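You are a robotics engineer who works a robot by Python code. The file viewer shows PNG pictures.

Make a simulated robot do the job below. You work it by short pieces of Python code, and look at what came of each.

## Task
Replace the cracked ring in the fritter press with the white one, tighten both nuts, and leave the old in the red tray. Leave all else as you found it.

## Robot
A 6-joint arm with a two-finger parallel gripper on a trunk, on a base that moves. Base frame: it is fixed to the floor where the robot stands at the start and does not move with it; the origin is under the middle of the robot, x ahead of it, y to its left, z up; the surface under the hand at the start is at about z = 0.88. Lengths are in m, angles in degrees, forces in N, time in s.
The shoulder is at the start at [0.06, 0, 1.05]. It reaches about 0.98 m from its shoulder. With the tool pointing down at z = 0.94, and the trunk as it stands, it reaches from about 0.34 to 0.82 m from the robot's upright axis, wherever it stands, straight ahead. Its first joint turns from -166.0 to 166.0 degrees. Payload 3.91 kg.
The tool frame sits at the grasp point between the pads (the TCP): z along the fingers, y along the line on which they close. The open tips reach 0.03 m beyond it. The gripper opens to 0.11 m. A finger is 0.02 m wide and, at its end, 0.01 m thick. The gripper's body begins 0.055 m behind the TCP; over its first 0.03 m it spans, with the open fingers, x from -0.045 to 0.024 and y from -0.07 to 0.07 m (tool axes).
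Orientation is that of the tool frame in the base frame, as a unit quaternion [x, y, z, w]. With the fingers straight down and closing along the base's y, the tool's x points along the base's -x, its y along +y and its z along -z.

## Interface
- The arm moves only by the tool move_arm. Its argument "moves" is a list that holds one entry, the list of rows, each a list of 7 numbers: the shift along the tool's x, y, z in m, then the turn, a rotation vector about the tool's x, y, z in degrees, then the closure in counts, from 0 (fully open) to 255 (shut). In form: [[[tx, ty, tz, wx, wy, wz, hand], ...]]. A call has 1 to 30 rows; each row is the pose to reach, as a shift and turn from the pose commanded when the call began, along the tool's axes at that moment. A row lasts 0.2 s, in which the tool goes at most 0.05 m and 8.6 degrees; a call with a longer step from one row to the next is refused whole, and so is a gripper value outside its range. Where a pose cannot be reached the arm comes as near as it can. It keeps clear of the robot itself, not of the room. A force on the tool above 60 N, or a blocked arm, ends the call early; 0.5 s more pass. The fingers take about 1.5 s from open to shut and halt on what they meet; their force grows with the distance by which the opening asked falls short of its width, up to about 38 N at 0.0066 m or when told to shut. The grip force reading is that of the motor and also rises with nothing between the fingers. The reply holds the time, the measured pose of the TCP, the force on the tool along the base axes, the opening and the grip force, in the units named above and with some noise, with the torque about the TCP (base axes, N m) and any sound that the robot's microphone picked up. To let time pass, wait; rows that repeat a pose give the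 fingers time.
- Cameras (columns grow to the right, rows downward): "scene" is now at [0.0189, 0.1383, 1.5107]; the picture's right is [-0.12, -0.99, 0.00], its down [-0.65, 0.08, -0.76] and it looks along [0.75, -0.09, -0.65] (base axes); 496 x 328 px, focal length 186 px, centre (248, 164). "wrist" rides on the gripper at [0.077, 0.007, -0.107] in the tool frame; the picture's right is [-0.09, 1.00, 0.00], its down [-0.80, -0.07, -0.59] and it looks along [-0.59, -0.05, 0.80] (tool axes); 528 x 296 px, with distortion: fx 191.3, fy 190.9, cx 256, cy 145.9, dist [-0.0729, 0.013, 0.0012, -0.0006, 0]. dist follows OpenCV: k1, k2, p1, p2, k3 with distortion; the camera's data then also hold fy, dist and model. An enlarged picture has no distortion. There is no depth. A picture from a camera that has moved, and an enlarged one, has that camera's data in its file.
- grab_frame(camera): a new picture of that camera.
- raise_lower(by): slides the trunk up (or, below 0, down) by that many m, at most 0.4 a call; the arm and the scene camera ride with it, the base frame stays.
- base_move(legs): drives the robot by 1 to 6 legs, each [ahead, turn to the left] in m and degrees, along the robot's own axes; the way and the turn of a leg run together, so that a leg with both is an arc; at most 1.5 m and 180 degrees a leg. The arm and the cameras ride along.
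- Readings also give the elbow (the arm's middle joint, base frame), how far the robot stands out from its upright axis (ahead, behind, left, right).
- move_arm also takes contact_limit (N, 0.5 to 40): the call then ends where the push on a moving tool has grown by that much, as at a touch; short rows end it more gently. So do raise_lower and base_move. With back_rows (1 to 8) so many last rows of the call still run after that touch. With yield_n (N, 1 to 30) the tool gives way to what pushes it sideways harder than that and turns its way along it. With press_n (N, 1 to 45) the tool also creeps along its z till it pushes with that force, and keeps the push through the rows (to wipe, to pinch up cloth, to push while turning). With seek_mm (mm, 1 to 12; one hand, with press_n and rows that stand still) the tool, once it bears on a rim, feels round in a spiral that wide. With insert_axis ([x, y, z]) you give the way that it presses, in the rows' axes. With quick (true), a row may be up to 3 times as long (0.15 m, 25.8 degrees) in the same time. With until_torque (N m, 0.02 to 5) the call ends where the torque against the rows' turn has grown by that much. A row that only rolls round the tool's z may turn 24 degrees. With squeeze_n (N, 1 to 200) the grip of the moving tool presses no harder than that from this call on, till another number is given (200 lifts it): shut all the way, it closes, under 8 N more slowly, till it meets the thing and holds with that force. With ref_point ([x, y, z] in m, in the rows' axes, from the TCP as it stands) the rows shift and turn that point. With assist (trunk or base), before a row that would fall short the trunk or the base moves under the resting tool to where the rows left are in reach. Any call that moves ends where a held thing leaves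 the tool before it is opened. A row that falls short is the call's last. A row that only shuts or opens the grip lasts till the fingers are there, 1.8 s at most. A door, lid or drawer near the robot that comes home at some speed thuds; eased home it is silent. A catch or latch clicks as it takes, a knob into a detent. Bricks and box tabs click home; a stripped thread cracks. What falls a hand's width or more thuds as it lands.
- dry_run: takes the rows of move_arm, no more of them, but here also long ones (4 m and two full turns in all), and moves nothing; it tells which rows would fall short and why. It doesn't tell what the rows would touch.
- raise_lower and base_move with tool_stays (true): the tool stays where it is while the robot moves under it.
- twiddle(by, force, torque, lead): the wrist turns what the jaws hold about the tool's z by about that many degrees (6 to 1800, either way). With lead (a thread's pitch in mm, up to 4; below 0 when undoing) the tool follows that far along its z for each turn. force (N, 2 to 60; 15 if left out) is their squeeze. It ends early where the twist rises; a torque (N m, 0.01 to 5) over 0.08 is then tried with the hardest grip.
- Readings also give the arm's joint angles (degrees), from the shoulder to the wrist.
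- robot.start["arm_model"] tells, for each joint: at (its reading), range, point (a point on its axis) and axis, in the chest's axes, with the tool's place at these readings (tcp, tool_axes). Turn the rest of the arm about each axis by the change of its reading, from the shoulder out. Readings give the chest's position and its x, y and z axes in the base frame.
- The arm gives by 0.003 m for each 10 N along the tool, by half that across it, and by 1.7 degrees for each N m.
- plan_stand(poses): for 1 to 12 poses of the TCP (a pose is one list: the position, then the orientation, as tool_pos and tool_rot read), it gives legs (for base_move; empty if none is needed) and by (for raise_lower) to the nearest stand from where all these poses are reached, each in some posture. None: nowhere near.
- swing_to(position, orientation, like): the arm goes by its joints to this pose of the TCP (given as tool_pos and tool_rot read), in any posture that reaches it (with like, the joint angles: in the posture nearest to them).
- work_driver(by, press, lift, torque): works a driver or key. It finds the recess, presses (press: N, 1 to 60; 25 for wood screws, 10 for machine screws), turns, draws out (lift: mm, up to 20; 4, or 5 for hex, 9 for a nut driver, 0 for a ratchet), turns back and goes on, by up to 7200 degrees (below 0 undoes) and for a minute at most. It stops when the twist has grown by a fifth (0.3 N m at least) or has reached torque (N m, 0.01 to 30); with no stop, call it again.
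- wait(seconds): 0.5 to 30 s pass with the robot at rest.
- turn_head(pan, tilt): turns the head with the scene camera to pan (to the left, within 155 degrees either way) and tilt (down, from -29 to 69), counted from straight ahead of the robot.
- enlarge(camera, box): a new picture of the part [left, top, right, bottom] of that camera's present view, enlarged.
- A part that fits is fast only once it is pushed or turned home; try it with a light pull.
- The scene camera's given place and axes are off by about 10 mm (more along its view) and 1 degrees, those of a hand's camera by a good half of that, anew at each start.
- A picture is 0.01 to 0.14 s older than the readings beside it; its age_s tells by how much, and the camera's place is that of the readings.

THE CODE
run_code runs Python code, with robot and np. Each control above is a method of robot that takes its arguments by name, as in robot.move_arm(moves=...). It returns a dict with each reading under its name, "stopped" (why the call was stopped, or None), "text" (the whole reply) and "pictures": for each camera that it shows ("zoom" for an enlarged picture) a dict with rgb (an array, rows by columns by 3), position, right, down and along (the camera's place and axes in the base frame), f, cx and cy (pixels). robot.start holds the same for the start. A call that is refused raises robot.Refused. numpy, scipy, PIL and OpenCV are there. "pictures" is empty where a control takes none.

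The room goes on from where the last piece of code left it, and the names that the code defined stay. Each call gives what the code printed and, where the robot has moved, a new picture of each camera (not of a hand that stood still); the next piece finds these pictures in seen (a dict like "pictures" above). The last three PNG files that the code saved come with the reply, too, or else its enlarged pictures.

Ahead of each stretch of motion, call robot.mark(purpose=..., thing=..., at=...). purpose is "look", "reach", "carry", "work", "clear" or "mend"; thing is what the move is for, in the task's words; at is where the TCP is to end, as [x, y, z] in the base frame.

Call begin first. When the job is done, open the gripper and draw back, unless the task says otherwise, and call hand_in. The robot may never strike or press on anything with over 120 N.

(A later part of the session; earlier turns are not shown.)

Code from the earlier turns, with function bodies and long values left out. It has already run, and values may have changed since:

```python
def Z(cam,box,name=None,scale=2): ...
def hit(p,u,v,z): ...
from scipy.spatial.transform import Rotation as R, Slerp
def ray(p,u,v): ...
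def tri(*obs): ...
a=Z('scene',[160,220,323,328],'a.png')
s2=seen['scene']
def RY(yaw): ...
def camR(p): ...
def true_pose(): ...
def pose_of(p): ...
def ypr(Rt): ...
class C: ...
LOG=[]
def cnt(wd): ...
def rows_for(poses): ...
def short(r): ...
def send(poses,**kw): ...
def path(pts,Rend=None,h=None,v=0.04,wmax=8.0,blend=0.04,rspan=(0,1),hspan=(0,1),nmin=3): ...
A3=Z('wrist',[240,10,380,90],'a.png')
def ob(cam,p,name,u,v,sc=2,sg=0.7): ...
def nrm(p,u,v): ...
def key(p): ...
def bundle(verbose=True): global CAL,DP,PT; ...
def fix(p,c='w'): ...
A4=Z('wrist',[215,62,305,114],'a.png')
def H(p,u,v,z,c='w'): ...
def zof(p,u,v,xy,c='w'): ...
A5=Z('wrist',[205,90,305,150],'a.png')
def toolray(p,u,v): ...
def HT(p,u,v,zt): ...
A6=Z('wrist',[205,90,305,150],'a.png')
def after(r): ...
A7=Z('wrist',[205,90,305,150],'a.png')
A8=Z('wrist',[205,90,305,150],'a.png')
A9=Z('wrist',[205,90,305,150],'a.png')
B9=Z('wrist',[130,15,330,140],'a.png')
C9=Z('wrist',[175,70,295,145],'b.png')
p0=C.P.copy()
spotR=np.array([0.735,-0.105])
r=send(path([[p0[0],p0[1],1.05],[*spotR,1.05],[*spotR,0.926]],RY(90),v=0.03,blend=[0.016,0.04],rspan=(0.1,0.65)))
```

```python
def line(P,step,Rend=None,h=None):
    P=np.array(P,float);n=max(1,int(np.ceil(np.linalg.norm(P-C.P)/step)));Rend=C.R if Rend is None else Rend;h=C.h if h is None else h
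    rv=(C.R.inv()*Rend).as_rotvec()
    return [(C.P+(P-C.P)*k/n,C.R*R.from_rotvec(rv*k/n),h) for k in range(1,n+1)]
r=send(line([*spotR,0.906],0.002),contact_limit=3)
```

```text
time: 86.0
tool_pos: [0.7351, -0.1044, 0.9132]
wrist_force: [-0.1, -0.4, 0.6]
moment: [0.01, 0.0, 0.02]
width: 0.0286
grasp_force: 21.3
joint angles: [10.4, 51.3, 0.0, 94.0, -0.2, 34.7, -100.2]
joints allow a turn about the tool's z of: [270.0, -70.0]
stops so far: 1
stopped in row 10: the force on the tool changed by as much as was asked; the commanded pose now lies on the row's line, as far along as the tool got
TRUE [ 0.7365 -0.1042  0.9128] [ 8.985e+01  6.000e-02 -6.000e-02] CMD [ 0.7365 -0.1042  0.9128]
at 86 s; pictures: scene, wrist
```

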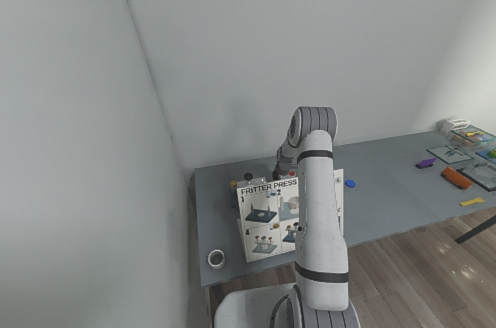

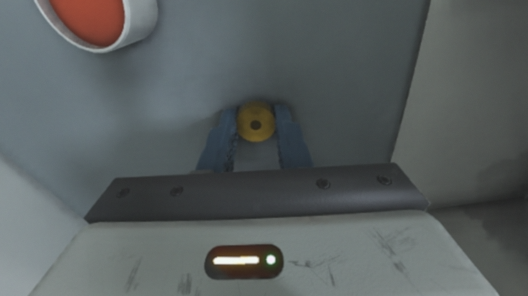

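```python
def send(poses,**kw):
    P0=C.P.copy()
    r=robot.move_arm(moves=[rows_for(poses)],**kw)
    P,Rt=true_pose();Pm=(P+np.array(r['tool_pos']))/2
    if r['stopped'] and "lies on the row's line" in r['text'] and 'back_rows' not in kw:
        Q=[P0]+[np.array(p[0]) for p in poses];best=None
        for i in range(len(poses)):
            d=Q[i+1]-Q[i];t=np.clip((Pm-Q[i])@d/(d@d+1e-15),0,1);X=Q[i]+t*d;e=np.linalg.norm(X-Pm)
            if best is None or e<best[0]: best=(e,X,poses[i][1])
        C.P,C.R=best[1],best[2]
    elif r['stopped'] or 'press_n' in kw or 'yield_n' in kw: C.P,C.R=Pm,Rt
    else: C.P,C.R=np.array(poses[-1][0],float),poses[-1][1]
    C.h=poses[-1][2];C.M=Pm
    skip=('elbow','trunk travel','robot x','stands out','chest','head pan','tool_rot','joints allow','stops so')
    print('; '.join(l for l in r['text'].split('\n') if not l.startswith(skip)))
    print('MEAS',Pm.round(4),ypr(Rt),ypr(R.from_quat(r['tool_rot'])),'CMD',C.P.round(4))
    return r
np.set_printoptions(suppress=True)
C.P=np.array([*spotR,0.913]);C.R=RY(90);putR=C.P.copy()
robot.mark(purpose='clear',thing='right nut',at=C.P.tolist())
r=send([(C.P,C.R,cnt(0.046))])
A11=Z('wrist',[205,90,305,150],'a.png')
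nL=PT['nutL']
robot.mark(purpose='reach',thing='left nut',at=[nL[0],nL[1],1.009])
r=send(path([[*spotR,1.088],[nL[0],nL[1],1.088],[nL[0],nL[1],1.035]],RY(90),v=0.04,blend=[0.09,0.035]))
A12=Z('wrist',[205,72,305,132],'b.png')
```

```text
time: 86.7; tool_pos: [0.7354, -0.1044, 0.9129]; wrist_force: [-0.1, 0.3, 0.3]; mean force: [-0.16, -0.05, 0.29]; moment: [0.02, 0.04, -0.02]; width: 0.0465; grasp_force: 0.1; joint angles: [10.4, 51.3, 0.0, 94.0, -0.2, 34.7, -100.2]
MEAS [ 0.7361 -0.1043  0.9127] [89.85  0.06 -0.05] [90.    0.08  0.08] CMD [ 0.735 -0.105  0.913]
time: 89.9; tool_pos: [0.7091, 0.136, 1.0347]; wrist_force: [-0.5, -0.4, -0.2]; moment: [0.0, -0.03, 0.01]; width: 0.0465; grasp_force: 0.0; joint angles: [-14.1, 37.2, 0.0, 98.0, -0.2, 44.8, -75.7]
MEAS [0.709  0.1355 1.0352] [89.93  0.09 -0.09] [90.    0.08  0.08] CMD [0.7091 0.1337 1.035 ]
at 90 s; pictures: scene, wrist, a.png, b.png
```

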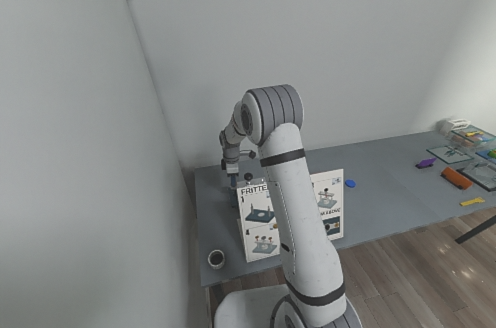

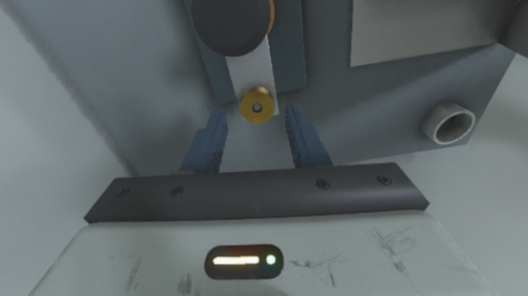

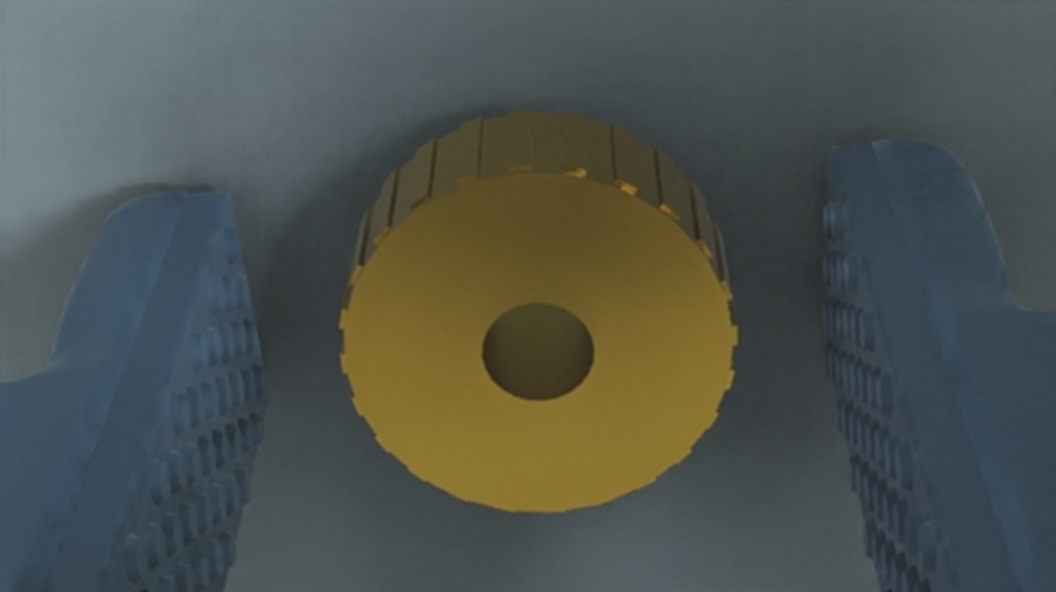

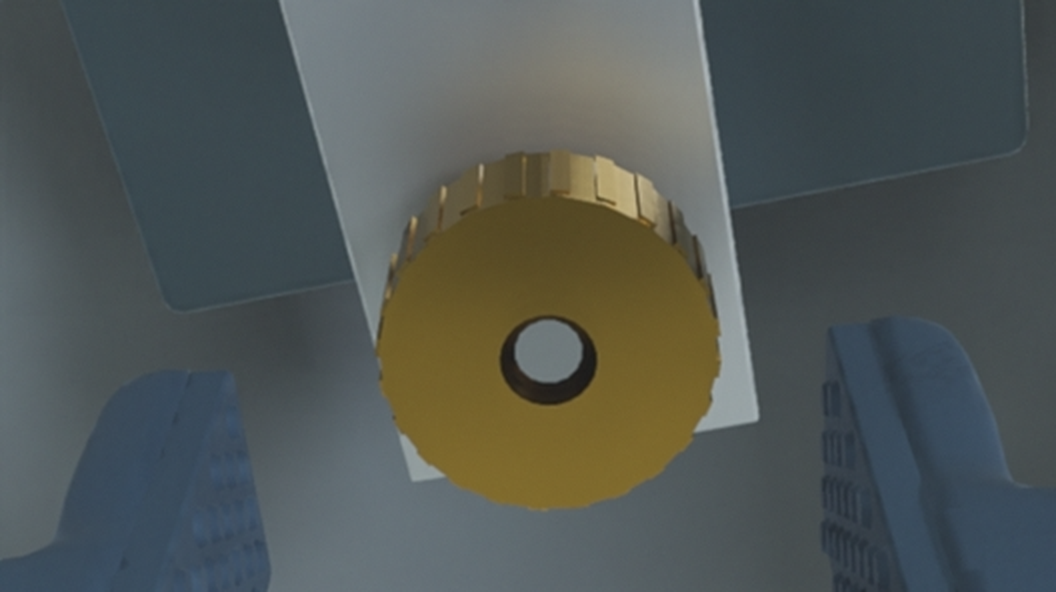

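```python
ob('w',A12,'nutL',548.5,360);ob('w',A12,'brNL',759,420);ob('w',A12,'baseFL',168,314,sg=2.5)
W12=Z('wrist',[400,92,505,152],'a.png')
K12=Z('wrist',[170,0,320,85],'b.png')
bundle()
print(HT(A12,548.5,360,1.0352-0.991),np.linalg.norm(HT(A12,377,362,0.044)-HT(A12,721,345,0.044)))
print(HT(A11,538,352,0.0205),HT(A6,535,354,0.0185))
for l in LOG: print(np.array(l[0])-l[1])
```

```text
cost 17.4 wrist [0.3 3.9 3.4] [ 0.18 -0.1  -0.53] sd [0.3 0.7 1. ] [0.16 0.12 0.08] scene [-8.2  4.4  2.1] [-1.49  0.57  0.14] finger [-0.54  0.62 -0.04]
baseFL [0.7651 0.1652 0.8993] [0.9 1.6 2.9]
baseFR [ 0.7865 -0.0227  0.9014] [0.9 0.8 3.3]
baseNR [ 0.6693 -0.0362  0.901 ] [0.8 0.7 2.8]
blue [ 0.7259 -0.5018  0.8852] [2.4 5.  5.6]
brFR [ 0.7451 -0.021   0.9757] [0.4 0.5 1.5]
brNL [0.6889 0.1487 0.9763] [0.5 0.9 1.8]
brNR [ 0.7098 -0.0252  0.9759] [0.4 0.5 1.8]
cardBL [0.3949 0.1105 0.8859] [1.4 3.5 4.4]
cardTL [0.5437 0.1273 1.1455] [1.5 1.5 1.9]
cardTR [ 0.5936 -0.2885  1.1448] [3.4 0.7 4.8]
knob [0.7173 0.0643 1.0275] [1.1 1.1 2.1]
nutL [0.7086 0.1332 0.9923] [0.6 0.9 1.8]
nutR [ 0.7255 -0.0054  0.9913] [0.3 0.6 1.5]
tin [ 0.8109 -0.1895  0.9139] [1.4 0.8 2.4]
white [0.4159 0.225  0.9071] [1.5 1.4 2.1]
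[0.00179568 0.00101387 0.0442    ] 0.030411464175370197
[-0.00152939 -0.00006202  0.0205    ] [-0.00053246 -0.00020366  0.0185    ]
[-0.00111849  0.00097887 -0.00088876]
[-0.00073683 -0.00023876 -0.00015944]
[ 0.00014113 -0.00028858  0.00081173]
[-0.00031454 -0.00002899 -0.00016366]
[ 0.00037977 -0.00026993 -0.00023801]
[-0.00052588  0.00049838 -0.00112861]
[-0.00141817 -0.00016707  0.00037532]
at 90 s; pictures: a.png, b.png
```

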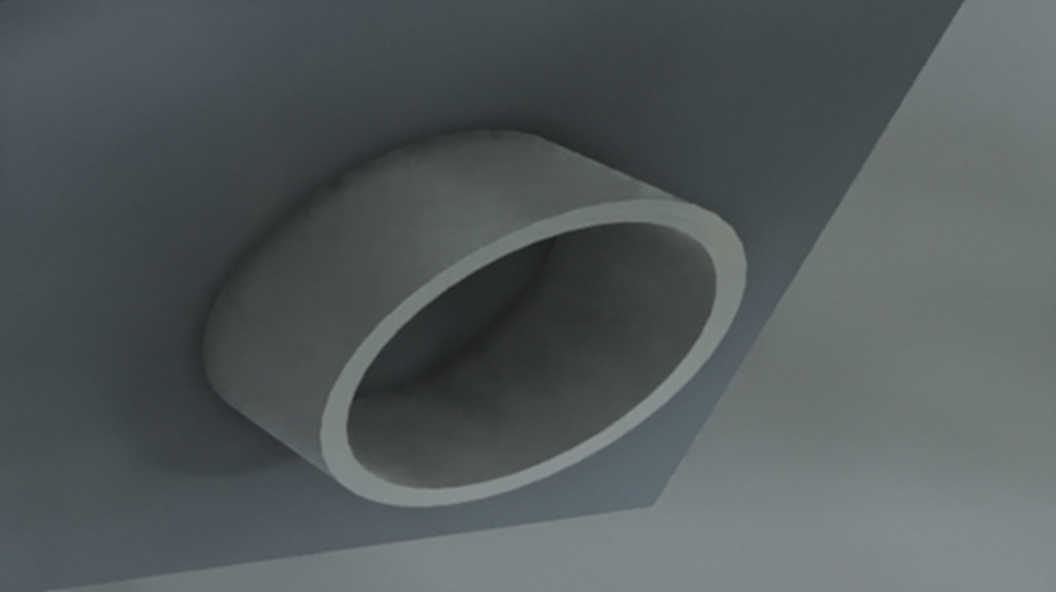

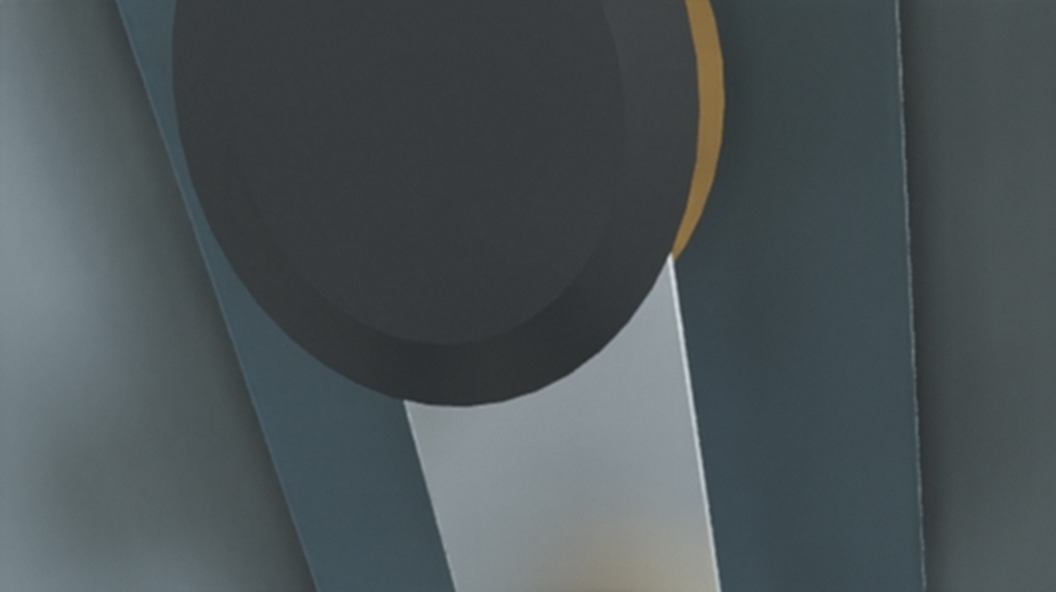

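```python
ps=path([[0.7086,0.1329,1.0095]],RY(90),cnt(0.04),v=0.012)
r=send(ps+[(ps[-1][0],RY(90),255)])
A13=Z('wrist',[205,90,305,150],'a.png')
```

```text
time: 92.2; tool_pos: [0.7093, 0.1346, 1.0099]; wrist_force: [-0.3, -0.3, 0.7]; moment: [-0.02, 0.16, -0.01]; width: 0.0289; grasp_force: 18.8; joint angles: [-14.0, 39.4, 0.0, 98.9, -0.3, 41.7, -75.7]
MEAS [0.709  0.1344 1.0094] [89.91  0.2  -0.21] [89.84  0.24 -0.08] CMD [0.7086 0.1329 1.0095]
at 92 s; pictures: scene, wrist, a.png
```

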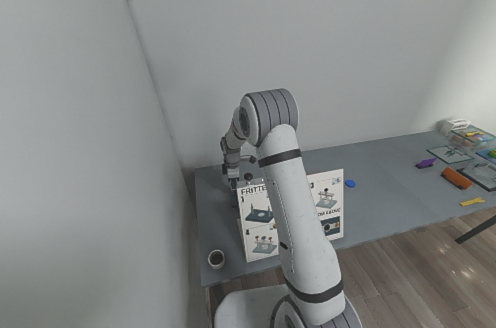

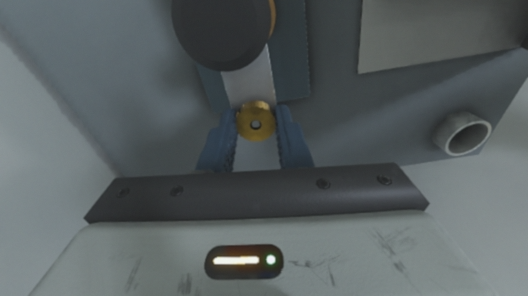

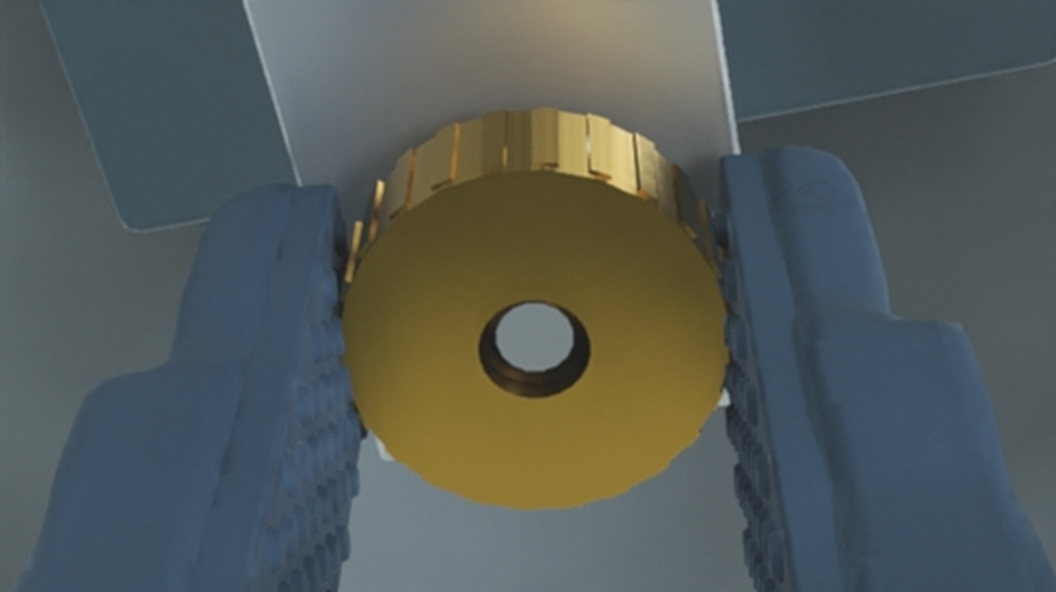

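```python
ob('w',A13,'nutL',534.5,348.5);cmdL=C.P.copy()
robot.mark(purpose='work',thing='left nut',at=(C.P+[0,0,0.008]).tolist())
r=robot.twiddle(by=-1800,force=25,torque=1.0,lead=-1.25)
after(r)
A14=Z('wrist',[205,90,305,150],'a.png')
```

```text
time: 149.4
tool_pos: [0.7096, 0.1333, 1.0188]
wrist_force: [0.0, -0.2, -1.0]
moment: [-0.03, 0.04, -0.03]
width: 0.0288
grasp_force: 21.4
joint angles: [-13.5, 38.7, 0.0, 98.3, 1.4, 43.4, -147.8]
stops so far: 1
fingers rolled: -1510.0
strokes: 9
stopped: it has come off its thread and is still held
TRUE [0.709  0.1327 1.02  ] [160.29  -0.82  -0.55]
at 149 s; pictures: scene, wrist, a.png
```

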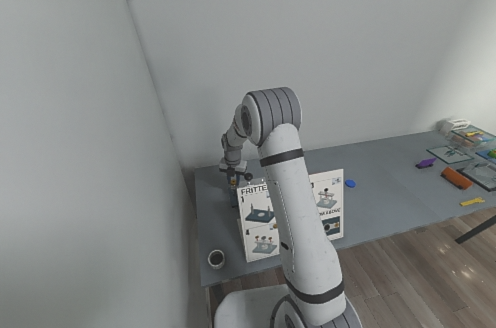

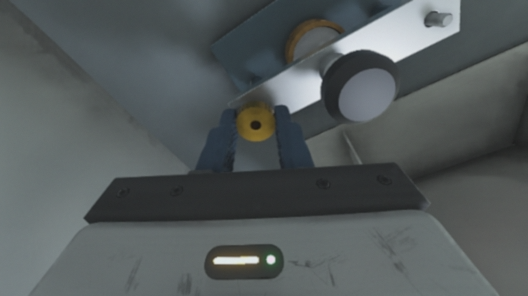

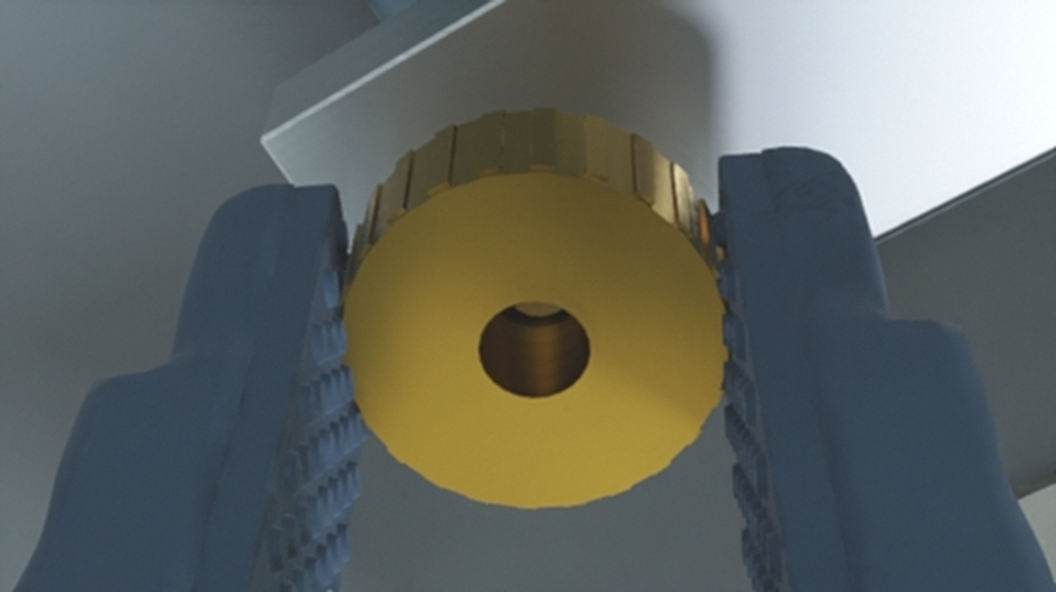

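```python
B14=Z('wrist',[270,0,480,130],'a.png')
C14=Z('wrist',[395,0,483,50],'b.png')
print('table corner',H(W12,655,506,0.8775),'edge',H(W12,45,591,0.8775),hit(fix(s2,'s'),194,168,0.8775))
print('wall foot',H(a,280,228,0.07,'s'),H(a,318,650,0.07,'s'))
S14=Z('scene',[150,90,300,230],'c.png')
```

```text
table corner [0.33560363 0.28223856 0.8775    ] edge [0.44902902 0.29567569 0.8775    ] [0.96210354 0.35587721 0.8775    ]
wall foot [0.66233673 0.39702104 0.07      ] [0.22731702 0.34231251 0.07      ]
at 149 s; pictures: a.png, b.png, c.png
```

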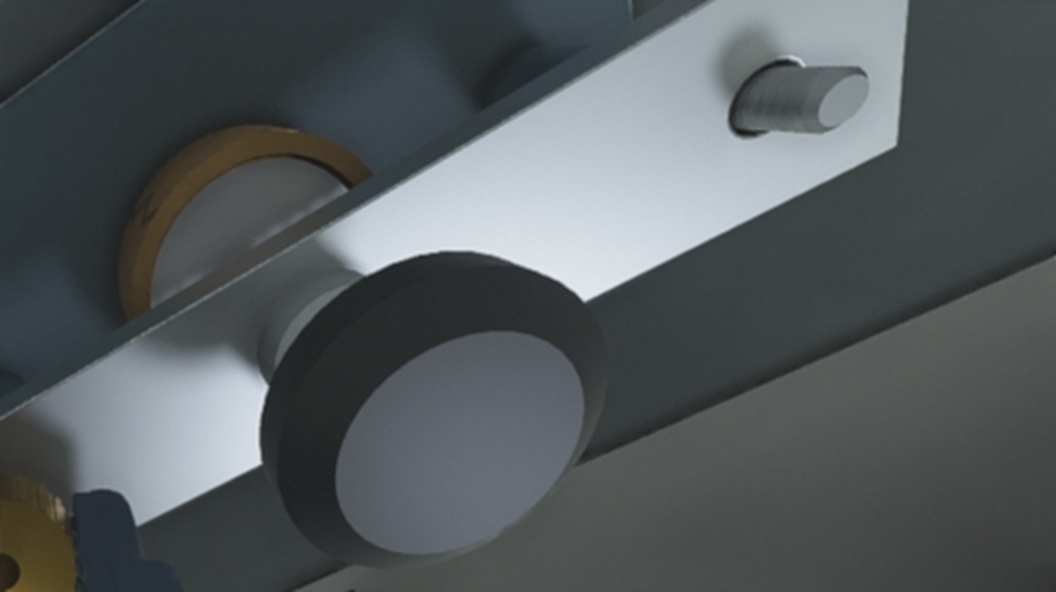

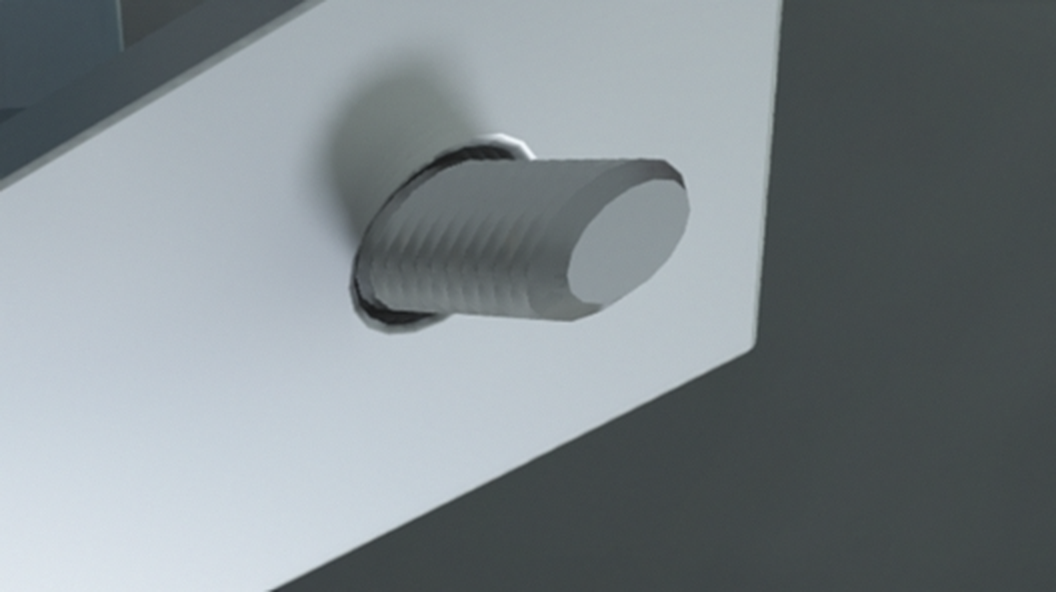

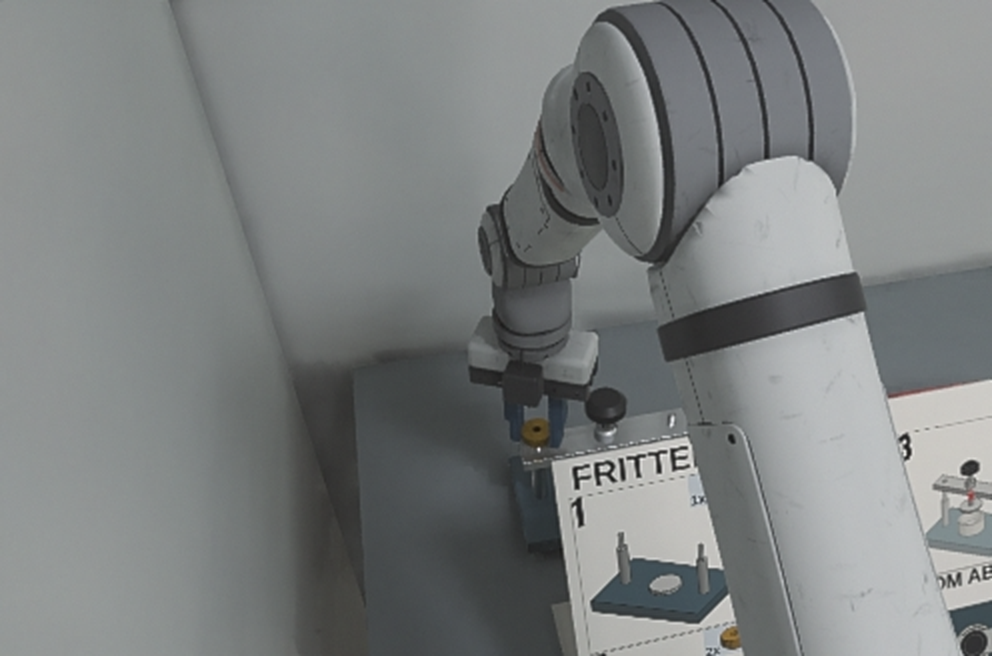

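```python
print('studR',H(C14,628,243,0.9895),'hole',H(C14,443,234,0.976),'brNR',H(C14,756,347,0.976),'knob',H(B14,455,434,1.0275))
p0=C.P.copy(); spotL=np.array([0.705,0.235])
robot.mark(purpose='carry',thing='left nut',at=[*spotL,0.912])
r=send(path([[p0[0],p0[1],1.05],[*spotL,1.05],[*spotL,0.919]],RY(120),v=0.03,blend=[0.016,0.04],rspan=(0.1,0.65)))
if not r['stopped']:
    r=send(line([*spotL,0.906],0.002),contact_limit=3)
A15=Z('wrist',[205,90,305,150],'a.png')
```

```text
studR [ 0.72430072 -0.00605001  0.9895    ] hole [ 0.72469595 -0.00563848  0.976     ] brNR [ 0.7089888  -0.02543723  0.976     ] knob [0.71767856 0.06290956 1.0275    ]
time: 152.5; tool_pos: [0.7056, 0.2347, 0.9166]; wrist_force: [-0.5, 1.0, 0.0]; moment: [-0.01, -0.03, -0.04]; width: 0.0288; grasp_force: 22.1; joint angles: [-23.6, 51.6, 0.0, 92.0, 0.2, 36.4, -96.8]
MEAS [0.7049 0.235  0.9171] [120.18  -0.08  -0.07] [120.25   0.     0.  ] CMD [0.705 0.235 0.919]
time: 154.1; tool_pos: [0.7037, 0.2358, 0.9124]; wrist_force: [-0.6, 0.0, 1.2]; moment: [0.0, 0.01, 0.01]; width: 0.0288; grasp_force: 22.6; joint angles: [-23.6, 52.1, 0.0, 92.0, 0.2, 36.0, -96.8]; stopped in row 6: the force on the tool changed by as much as was asked; the commanded pose now lies on the row's line, as far along as the tool got
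MEAS [0.7044 0.2354 0.9132] [120.21  -0.15  -0.  ] [120.25   0.     0.  ] CMD [0.705  0.235  0.9132]
at 154 s; pictures: scene, wrist, a.png
```

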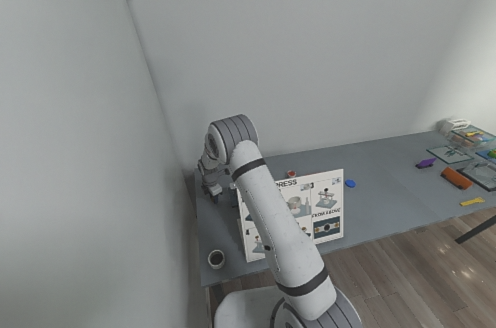

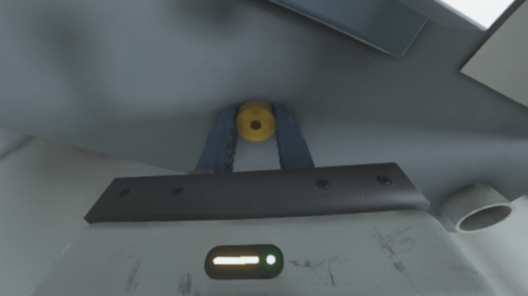

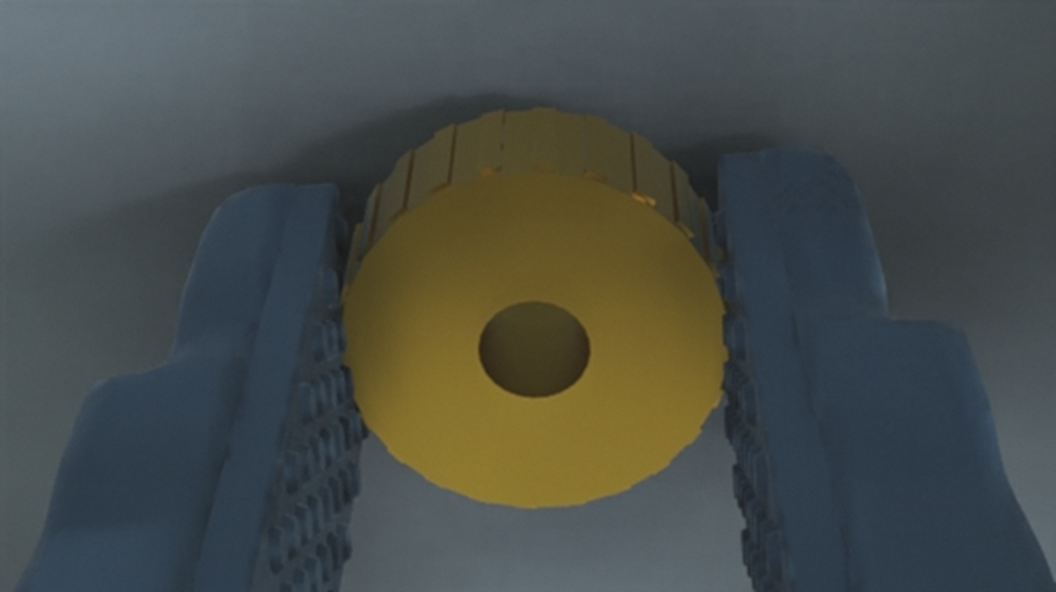

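```python
putL=C.P.copy()
robot.mark(purpose='clear',thing='left nut',at=C.P.tolist())
r=send([(C.P,C.R,cnt(0.046))])
A16=Z('wrist',[205,90,305,150],'a.png')
ctr=(PT['nutL']+PT['nutR'])/2;print(ctr)
robot.mark(purpose='reach',thing='bridge of the fritter press',at=[ctr[0],ctr[1],1.028])
r=send(path([[*spotL,1.095],[ctr[0],ctr[1],1.095],[ctr[0],ctr[1],1.066]],RY(7),cnt(0.062),v=0.04,blend=[0.09,0.025],rspan=(0.1,0.97),hspan=(0.3,0.6)))
A17=Z('wrist',[140,40,380,160],'b.png')
```

```text
time: 154.8; tool_pos: [0.7039, 0.2358, 0.912]; wrist_force: [0.0, 0.0, 0.6]; mean force: [0.07, 0.2, 0.26]; moment: [0.01, 0.0, 0.01]; width: 0.0462; grasp_force: 0.1; joint angles: [-23.6, 52.1, 0.0, 91.9, 0.2, 36.0, -96.8]
MEAS [0.7046 0.2354 0.9128] [120.21  -0.16   0.01] [120.25   0.     0.  ] CMD [0.705  0.235  0.9132]
[0.71706066 0.06388109 0.99180461]
time: 159.3; tool_pos: [0.7164, 0.0652, 1.0646]; wrist_force: [-0.7, 0.4, -1.2]; moment: [-0.01, -0.01, 0.02]; width: 0.0627; grasp_force: 0.0; joint angles: [-6.7, 33.9, 0.0, 98.5, 0.0, 47.7, -0.3]
MEAS [0.7158 0.0655 1.0653] [6.99 0.05 0.02] [7. 0. 0.] CMD [0.7171 0.0639 1.066 ]
at 159 s; pictures: scene, wrist, a.png, b.png
```

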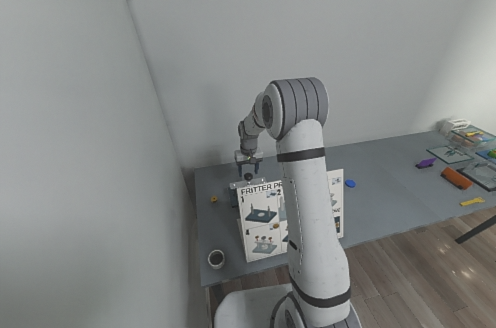

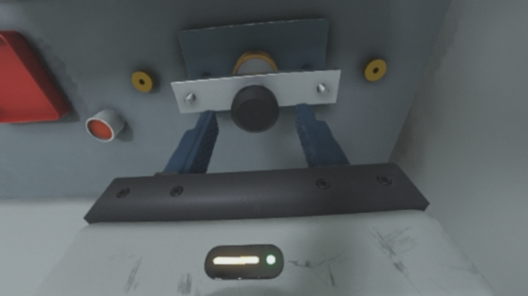

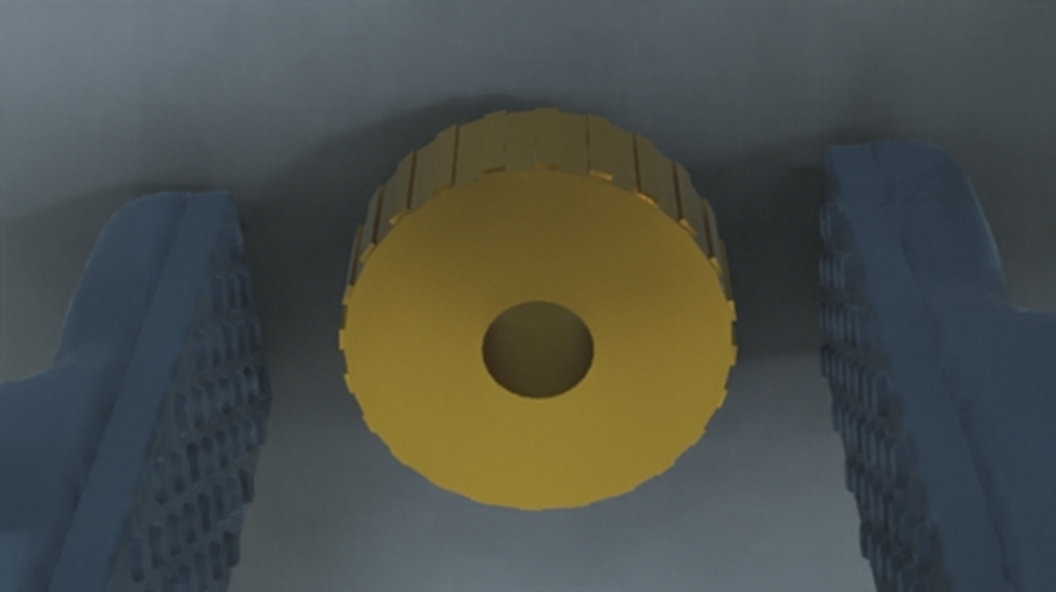

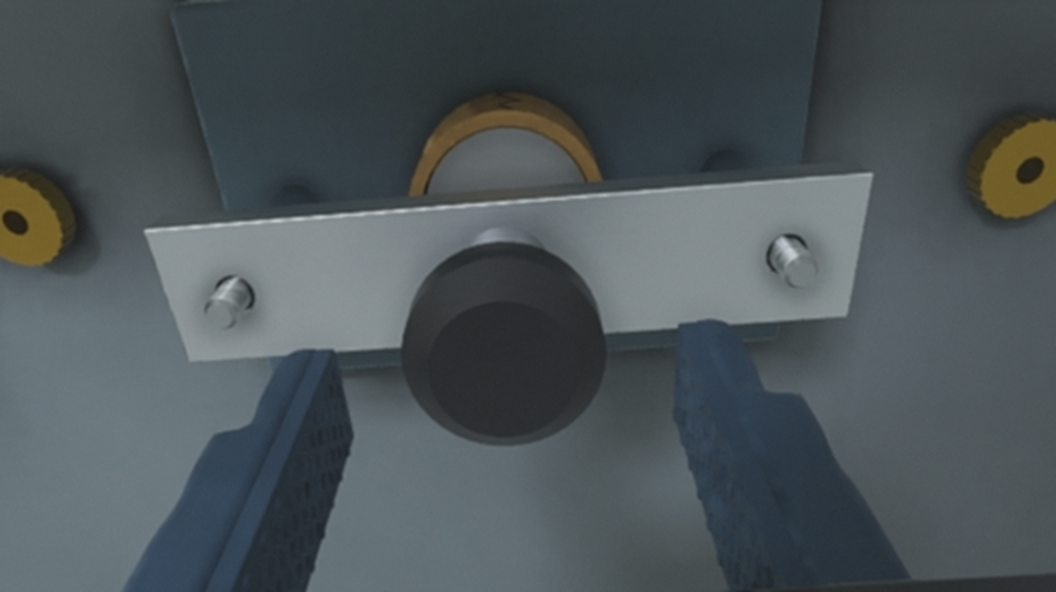

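```python
R17=Z('wrist',[150,72,238,122],'a.png');L17=Z('wrist',[278,64,366,114],'b.png');K17=Z('wrist',[200,76,310,138],'c.png')
print('back edge',hit(fix(seen['wrist']),40,198,0.8775))
```

```text
back edge [ 1.05747917 -0.50086198  0.8775    ]
at 159 s; pictures: a.png, b.png, c.png
```

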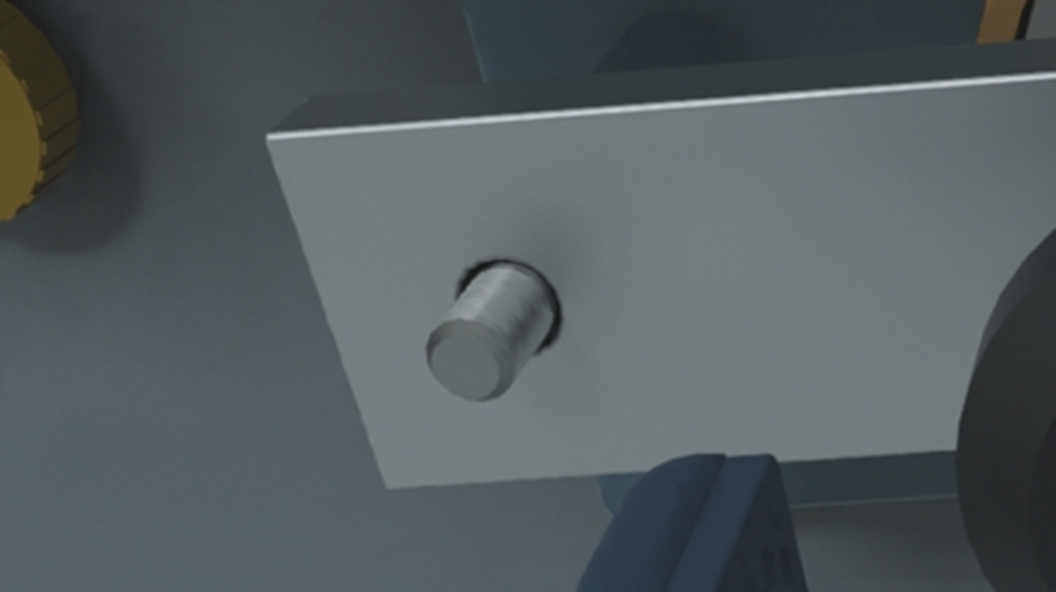

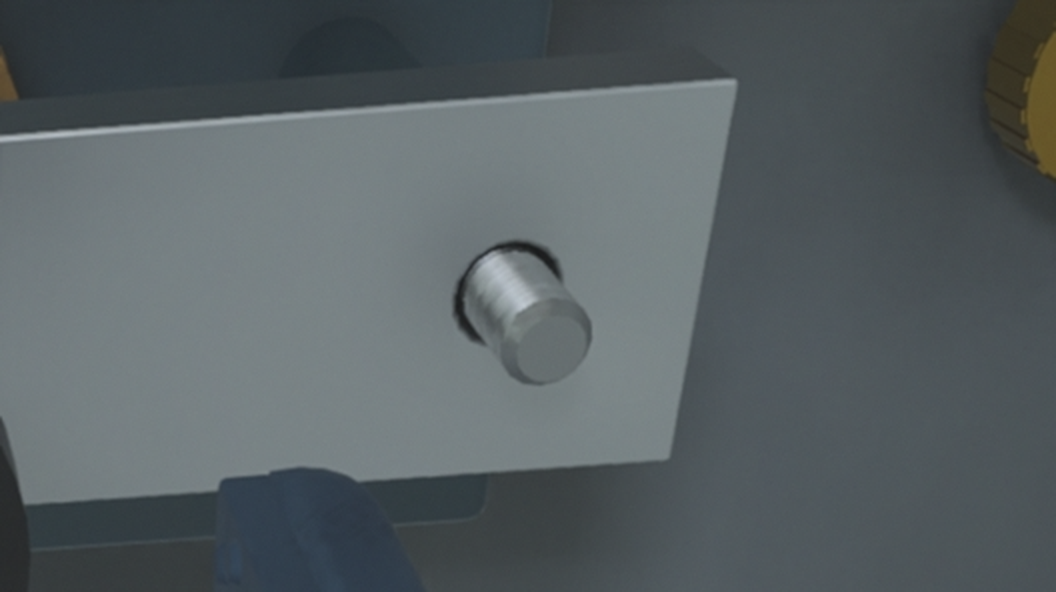

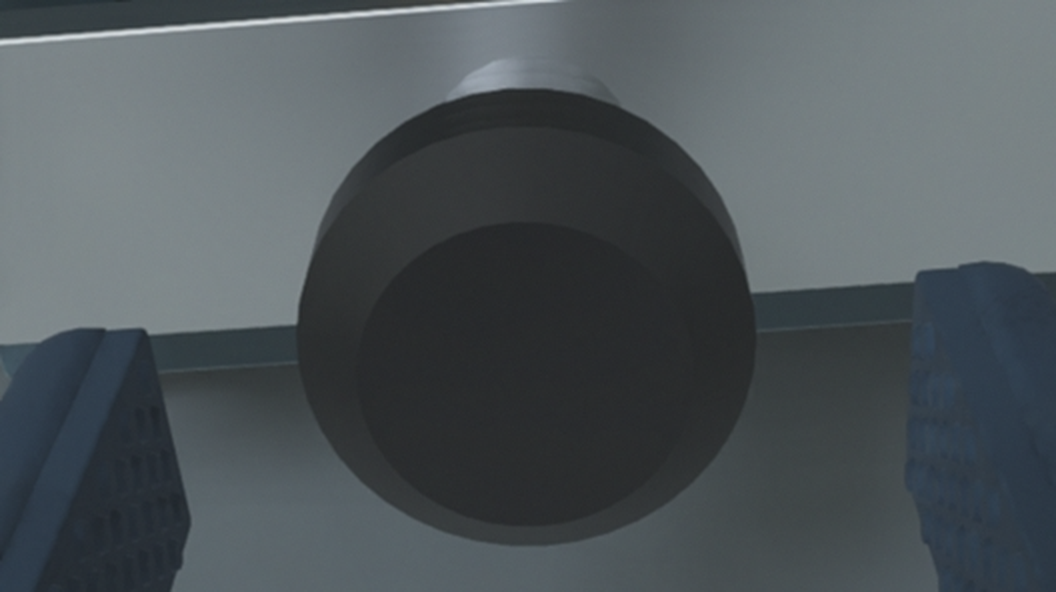

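```python
ob('w',R17,'studR',465,367);ob('w',C14,'studR',628,243);ob('w',A4,'studR',524,388);ob('w',A5,'studR',523,320);ob('w',A6,'studR',535,341)
ob('w',L17,'studL',552,349);ob('w',A12,'studL',548.5,351);ob('w',A13,'studL',534.5,337)
ob('w',R17,'brNR',266,135);ob('w',R17,'brFR',387,489);ob('w',L17,'brNL',738,80);ob('w',L17,'brFL',671,460);ob('w',A14,'brFL',260,139);ob('w',C14,'brNR',756,347)
def circ(P):
    P=np.array(P)[:,:2];A=np.c_[2*P,np.ones(len(P))];x=np.linalg.lstsq(A,(P**2).sum(1),rcond=None)[0]
    rr=np.sqrt(x[2]+x[0]**2+x[1]**2);return x[:2].round(4),round(rr,4),round(np.abs(np.linalg.norm(P-x[:2],axis=1)-rr).max(),4)
bundle()
ctr=(PT['studL']+PT['studR'])/2;dd=PT['studL']-PT['studR'];print(ctr,np.linalg.norm(dd),np.degrees(np.arctan2(-dd[0],dd[1])))
for z in (1.026,1.028,1.03): print(z,circ([H(K17,u,v,z) for u,v in [(525,222),(358,378),(527,526),(694,372)]]))
for z in (1.018,1.02,1.022): print(z,circ([H(K17,u,v,z) for u,v in [(525,126),(297,338),(527,546),(757,335)]]))
print(zof(K17,525,88,H(K17,525,126,1.021)))
for z in (0.925,0.93,0.935): print(z,circ([H(A17,u,v,z) for u,v in [(424,195),(506,126),(587,181),(455,144),(560,145)]]))
```

```text
cost 21.2 wrist [0.5 3.8 3.3] [ 0.15 -0.15 -0.59] sd [0.3 0.7 1. ] [0.14 0.11 0.08] scene [-8.4  4.9  1.3] [-1.48  0.58  0.08] finger [-0.53  0.64 -0.05]
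baseFL [0.765 0.165 0.9  ] [0.8 1.4 2.7]
baseFR [ 0.7864 -0.0227  0.9017] [0.8 0.7 2.9]
baseNR [ 0.6692 -0.0363  0.9011] [0.7 0.6 2.6]
blue [ 0.726  -0.5019  0.8856] [2.4 5.  5.5]
brFL [0.7244 0.1535 0.9753] [0.4 0.6 1.3]
brFR [ 0.745  -0.021   0.9757] [0.3 0.3 1.2]
brNL [0.6888 0.1489 0.9758] [0.4 0.7 1.7]
brNR [ 0.7097 -0.0252  0.9757] [0.3 0.3 1.2]
cardBL [0.3948 0.1104 0.8852] [1.4 3.5 4.4]
cardTL [0.5436 0.1275 1.1451] [1.5 1.5 1.8]
cardTR [ 0.5933 -0.2884  1.1453] [3.4 0.7 4.8]
knob [0.7172 0.0644 1.0273] [1.  1.1 2. ]
nutL [0.7086 0.1333 0.9919] [0.4 0.7 1.6]
nutR [ 0.7253 -0.0054  0.9914] [0.3 0.4 1.3]
studL [0.7086 0.1334 0.9899] [0.4 0.7 1.7]
studR [ 0.7253 -0.0055  0.9896] [0.3 0.3 1.2]
tin [ 0.8109 -0.1896  0.9141] [1.3 0.7 2.2]
white [0.4156 0.2249 0.9065] [1.4 1.3 2. ]
[0.71692697 0.06394192 0.98976584] 0.13994164480291307 6.840202227023152
1.026 (array([0.7188, 0.0641]), np.float64(0.0153), np.float64(0.0))
1.028 (array([0.7178, 0.0641]), np.float64(0.0151), np.float64(0.0))
1.03 (array([0.7167, 0.0641]), np.float64(0.0149), np.float64(0.0))
1.018 (array([0.7197, 0.0641]), np.float64(0.0218), np.float64(0.0))
1.02 (array([0.7187, 0.0641]), np.float64(0.0215), np.float64(0.0))
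1.022 (array([0.7177, 0.0641]), np.float64(0.0212), np.float64(0.0))
[0.69686422 0.06302631 1.01112893]
0.925 (array([0.7182, 0.064 ]), np.float64(0.026), np.float64(0.0001))
0.93 (array([0.7167, 0.064 ]), np.float64(0.0255), np.float64(0.0001))
0.935 (array([0.7152, 0.064 ]), np.float64(0.025), np.float64(0.0001))
at 159 s; pictures: none, as the robot has not moved
```

```python
ps=path([[0.7176,0.0630,1.026]],RY(7),cnt(0.054),v=0.016)
r=send(ps+[(ps[-1][0],RY(7),255)],squeeze_n=200)
A18=Z('wrist',[120,50,400,170],'a.png');R18=Z('wrist',[135,85,223,135],'b.png');L18=Z('wrist',[288,77,376,127],'c.png')
```

```text
time: 161.4; tool_pos: [0.7168, 0.0625, 1.0238]; wrist_force: [0.1, 2.9, 0.5]; moment: [-0.05, -0.02, 0.0]; width: 0.0416; grasp_force: 38.0; joint angles: [-6.5, 37.6, 0.0, 99.4, 0.1, 43.1, -0.6]
MEAS [0.717  0.0625 1.0246] [ 6.88  0.07 -0.01] [7.   0.11 0.01] CMD [0.7176 0.063  1.026 ]
at 161 s; pictures: scene, wrist, a.png, b.png, c.png
```

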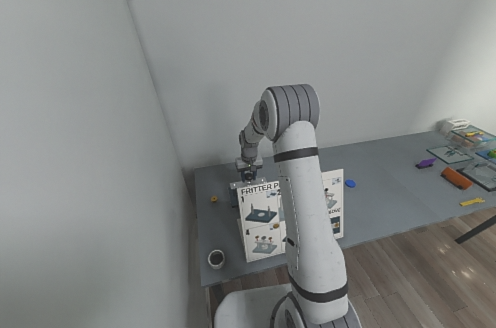

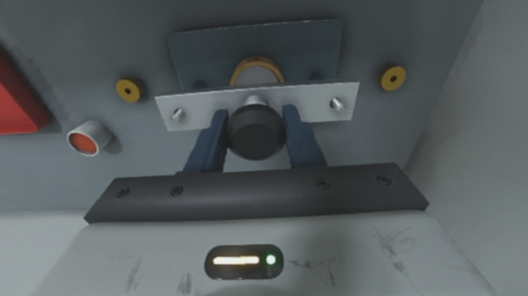

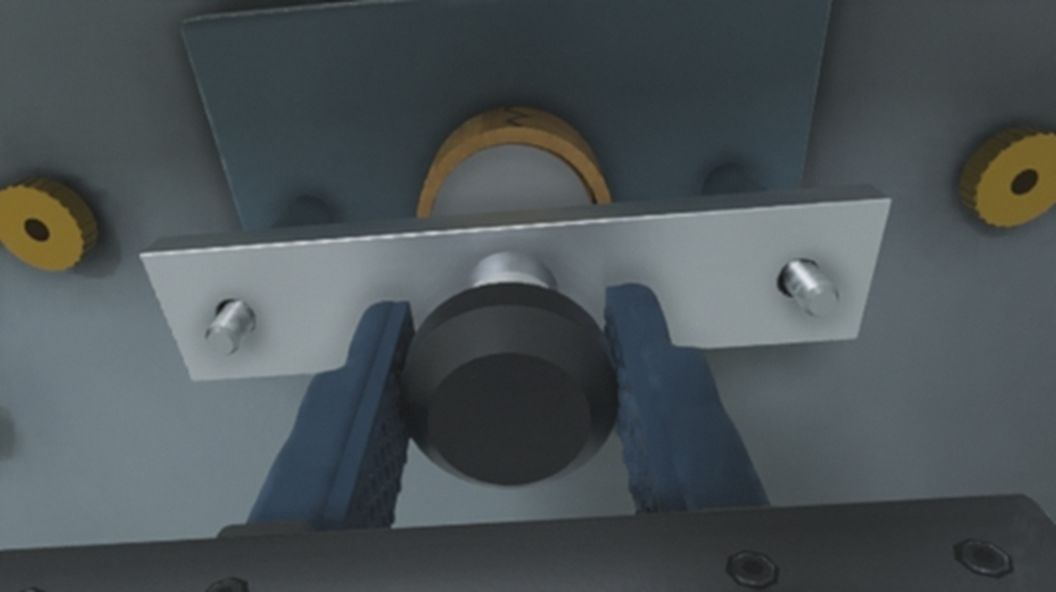

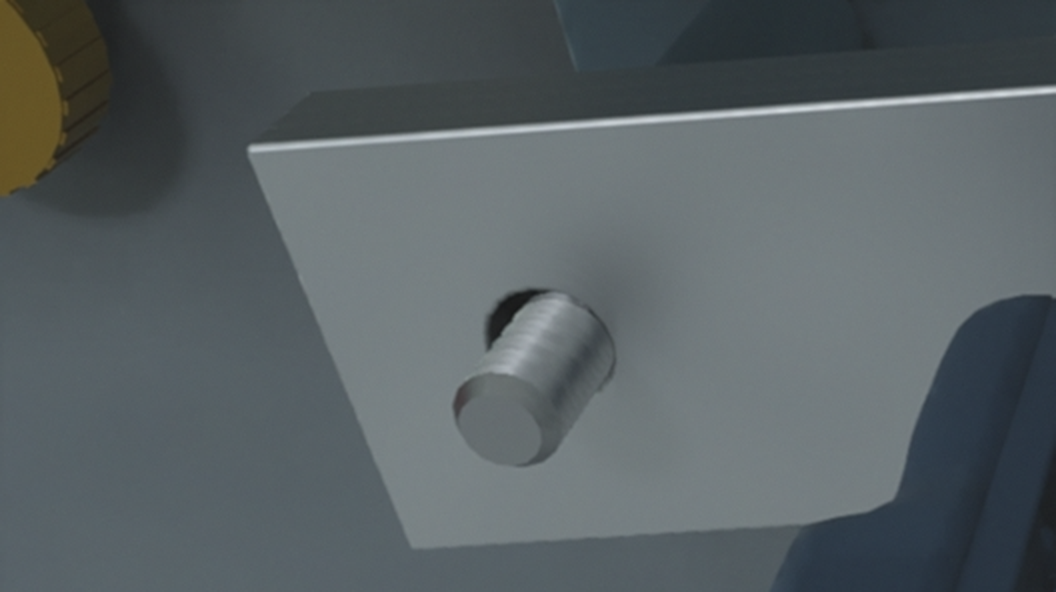

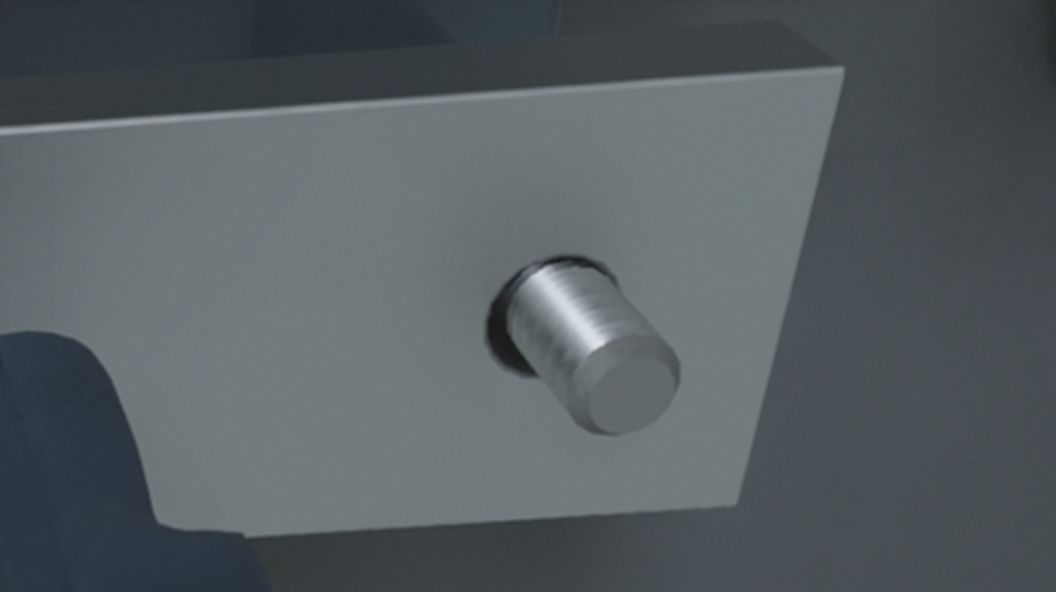

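```python
ob('w',R18,'studR',499,430);ob('w',L18,'studL',632,396)
gripB=C.P+[0,0.001,0]
spotB=np.array([0.858,0.081])
robot.mark(purpose='carry',thing='bridge of the fritter press',at=[*spotB,0.983])
r=send([(gripB+[0,0,dz],C.R,255) for dz in (0.001,0.005,0.011,0.018,0.026,0.034,0.041,0.044)])
A19=Z('wrist',[120,50,400,170],'a.png');R19=Z('wrist',[135,85,223,135],'b.png');L19=Z('wrist',[288,77,376,127],'c.png')
```

```text
time: 163.3; tool_pos: [0.7169, 0.065, 1.07]; wrist_force: [0.1, 0.0, -3.3]; moment: [-0.01, 0.03, 0.01]; width: 0.0416; grasp_force: 38.1; joint angles: [-6.7, 33.5, 0.0, 98.3, 0.1, 48.3, -0.4]
MEAS [0.7166 0.0647 1.0702] [ 7.05  0.09 -0.09] [7.   0.11 0.01] CMD [0.7176 0.064  1.07  ]
at 163 s; pictures: scene, wrist, a.png, b.png, c.png
```

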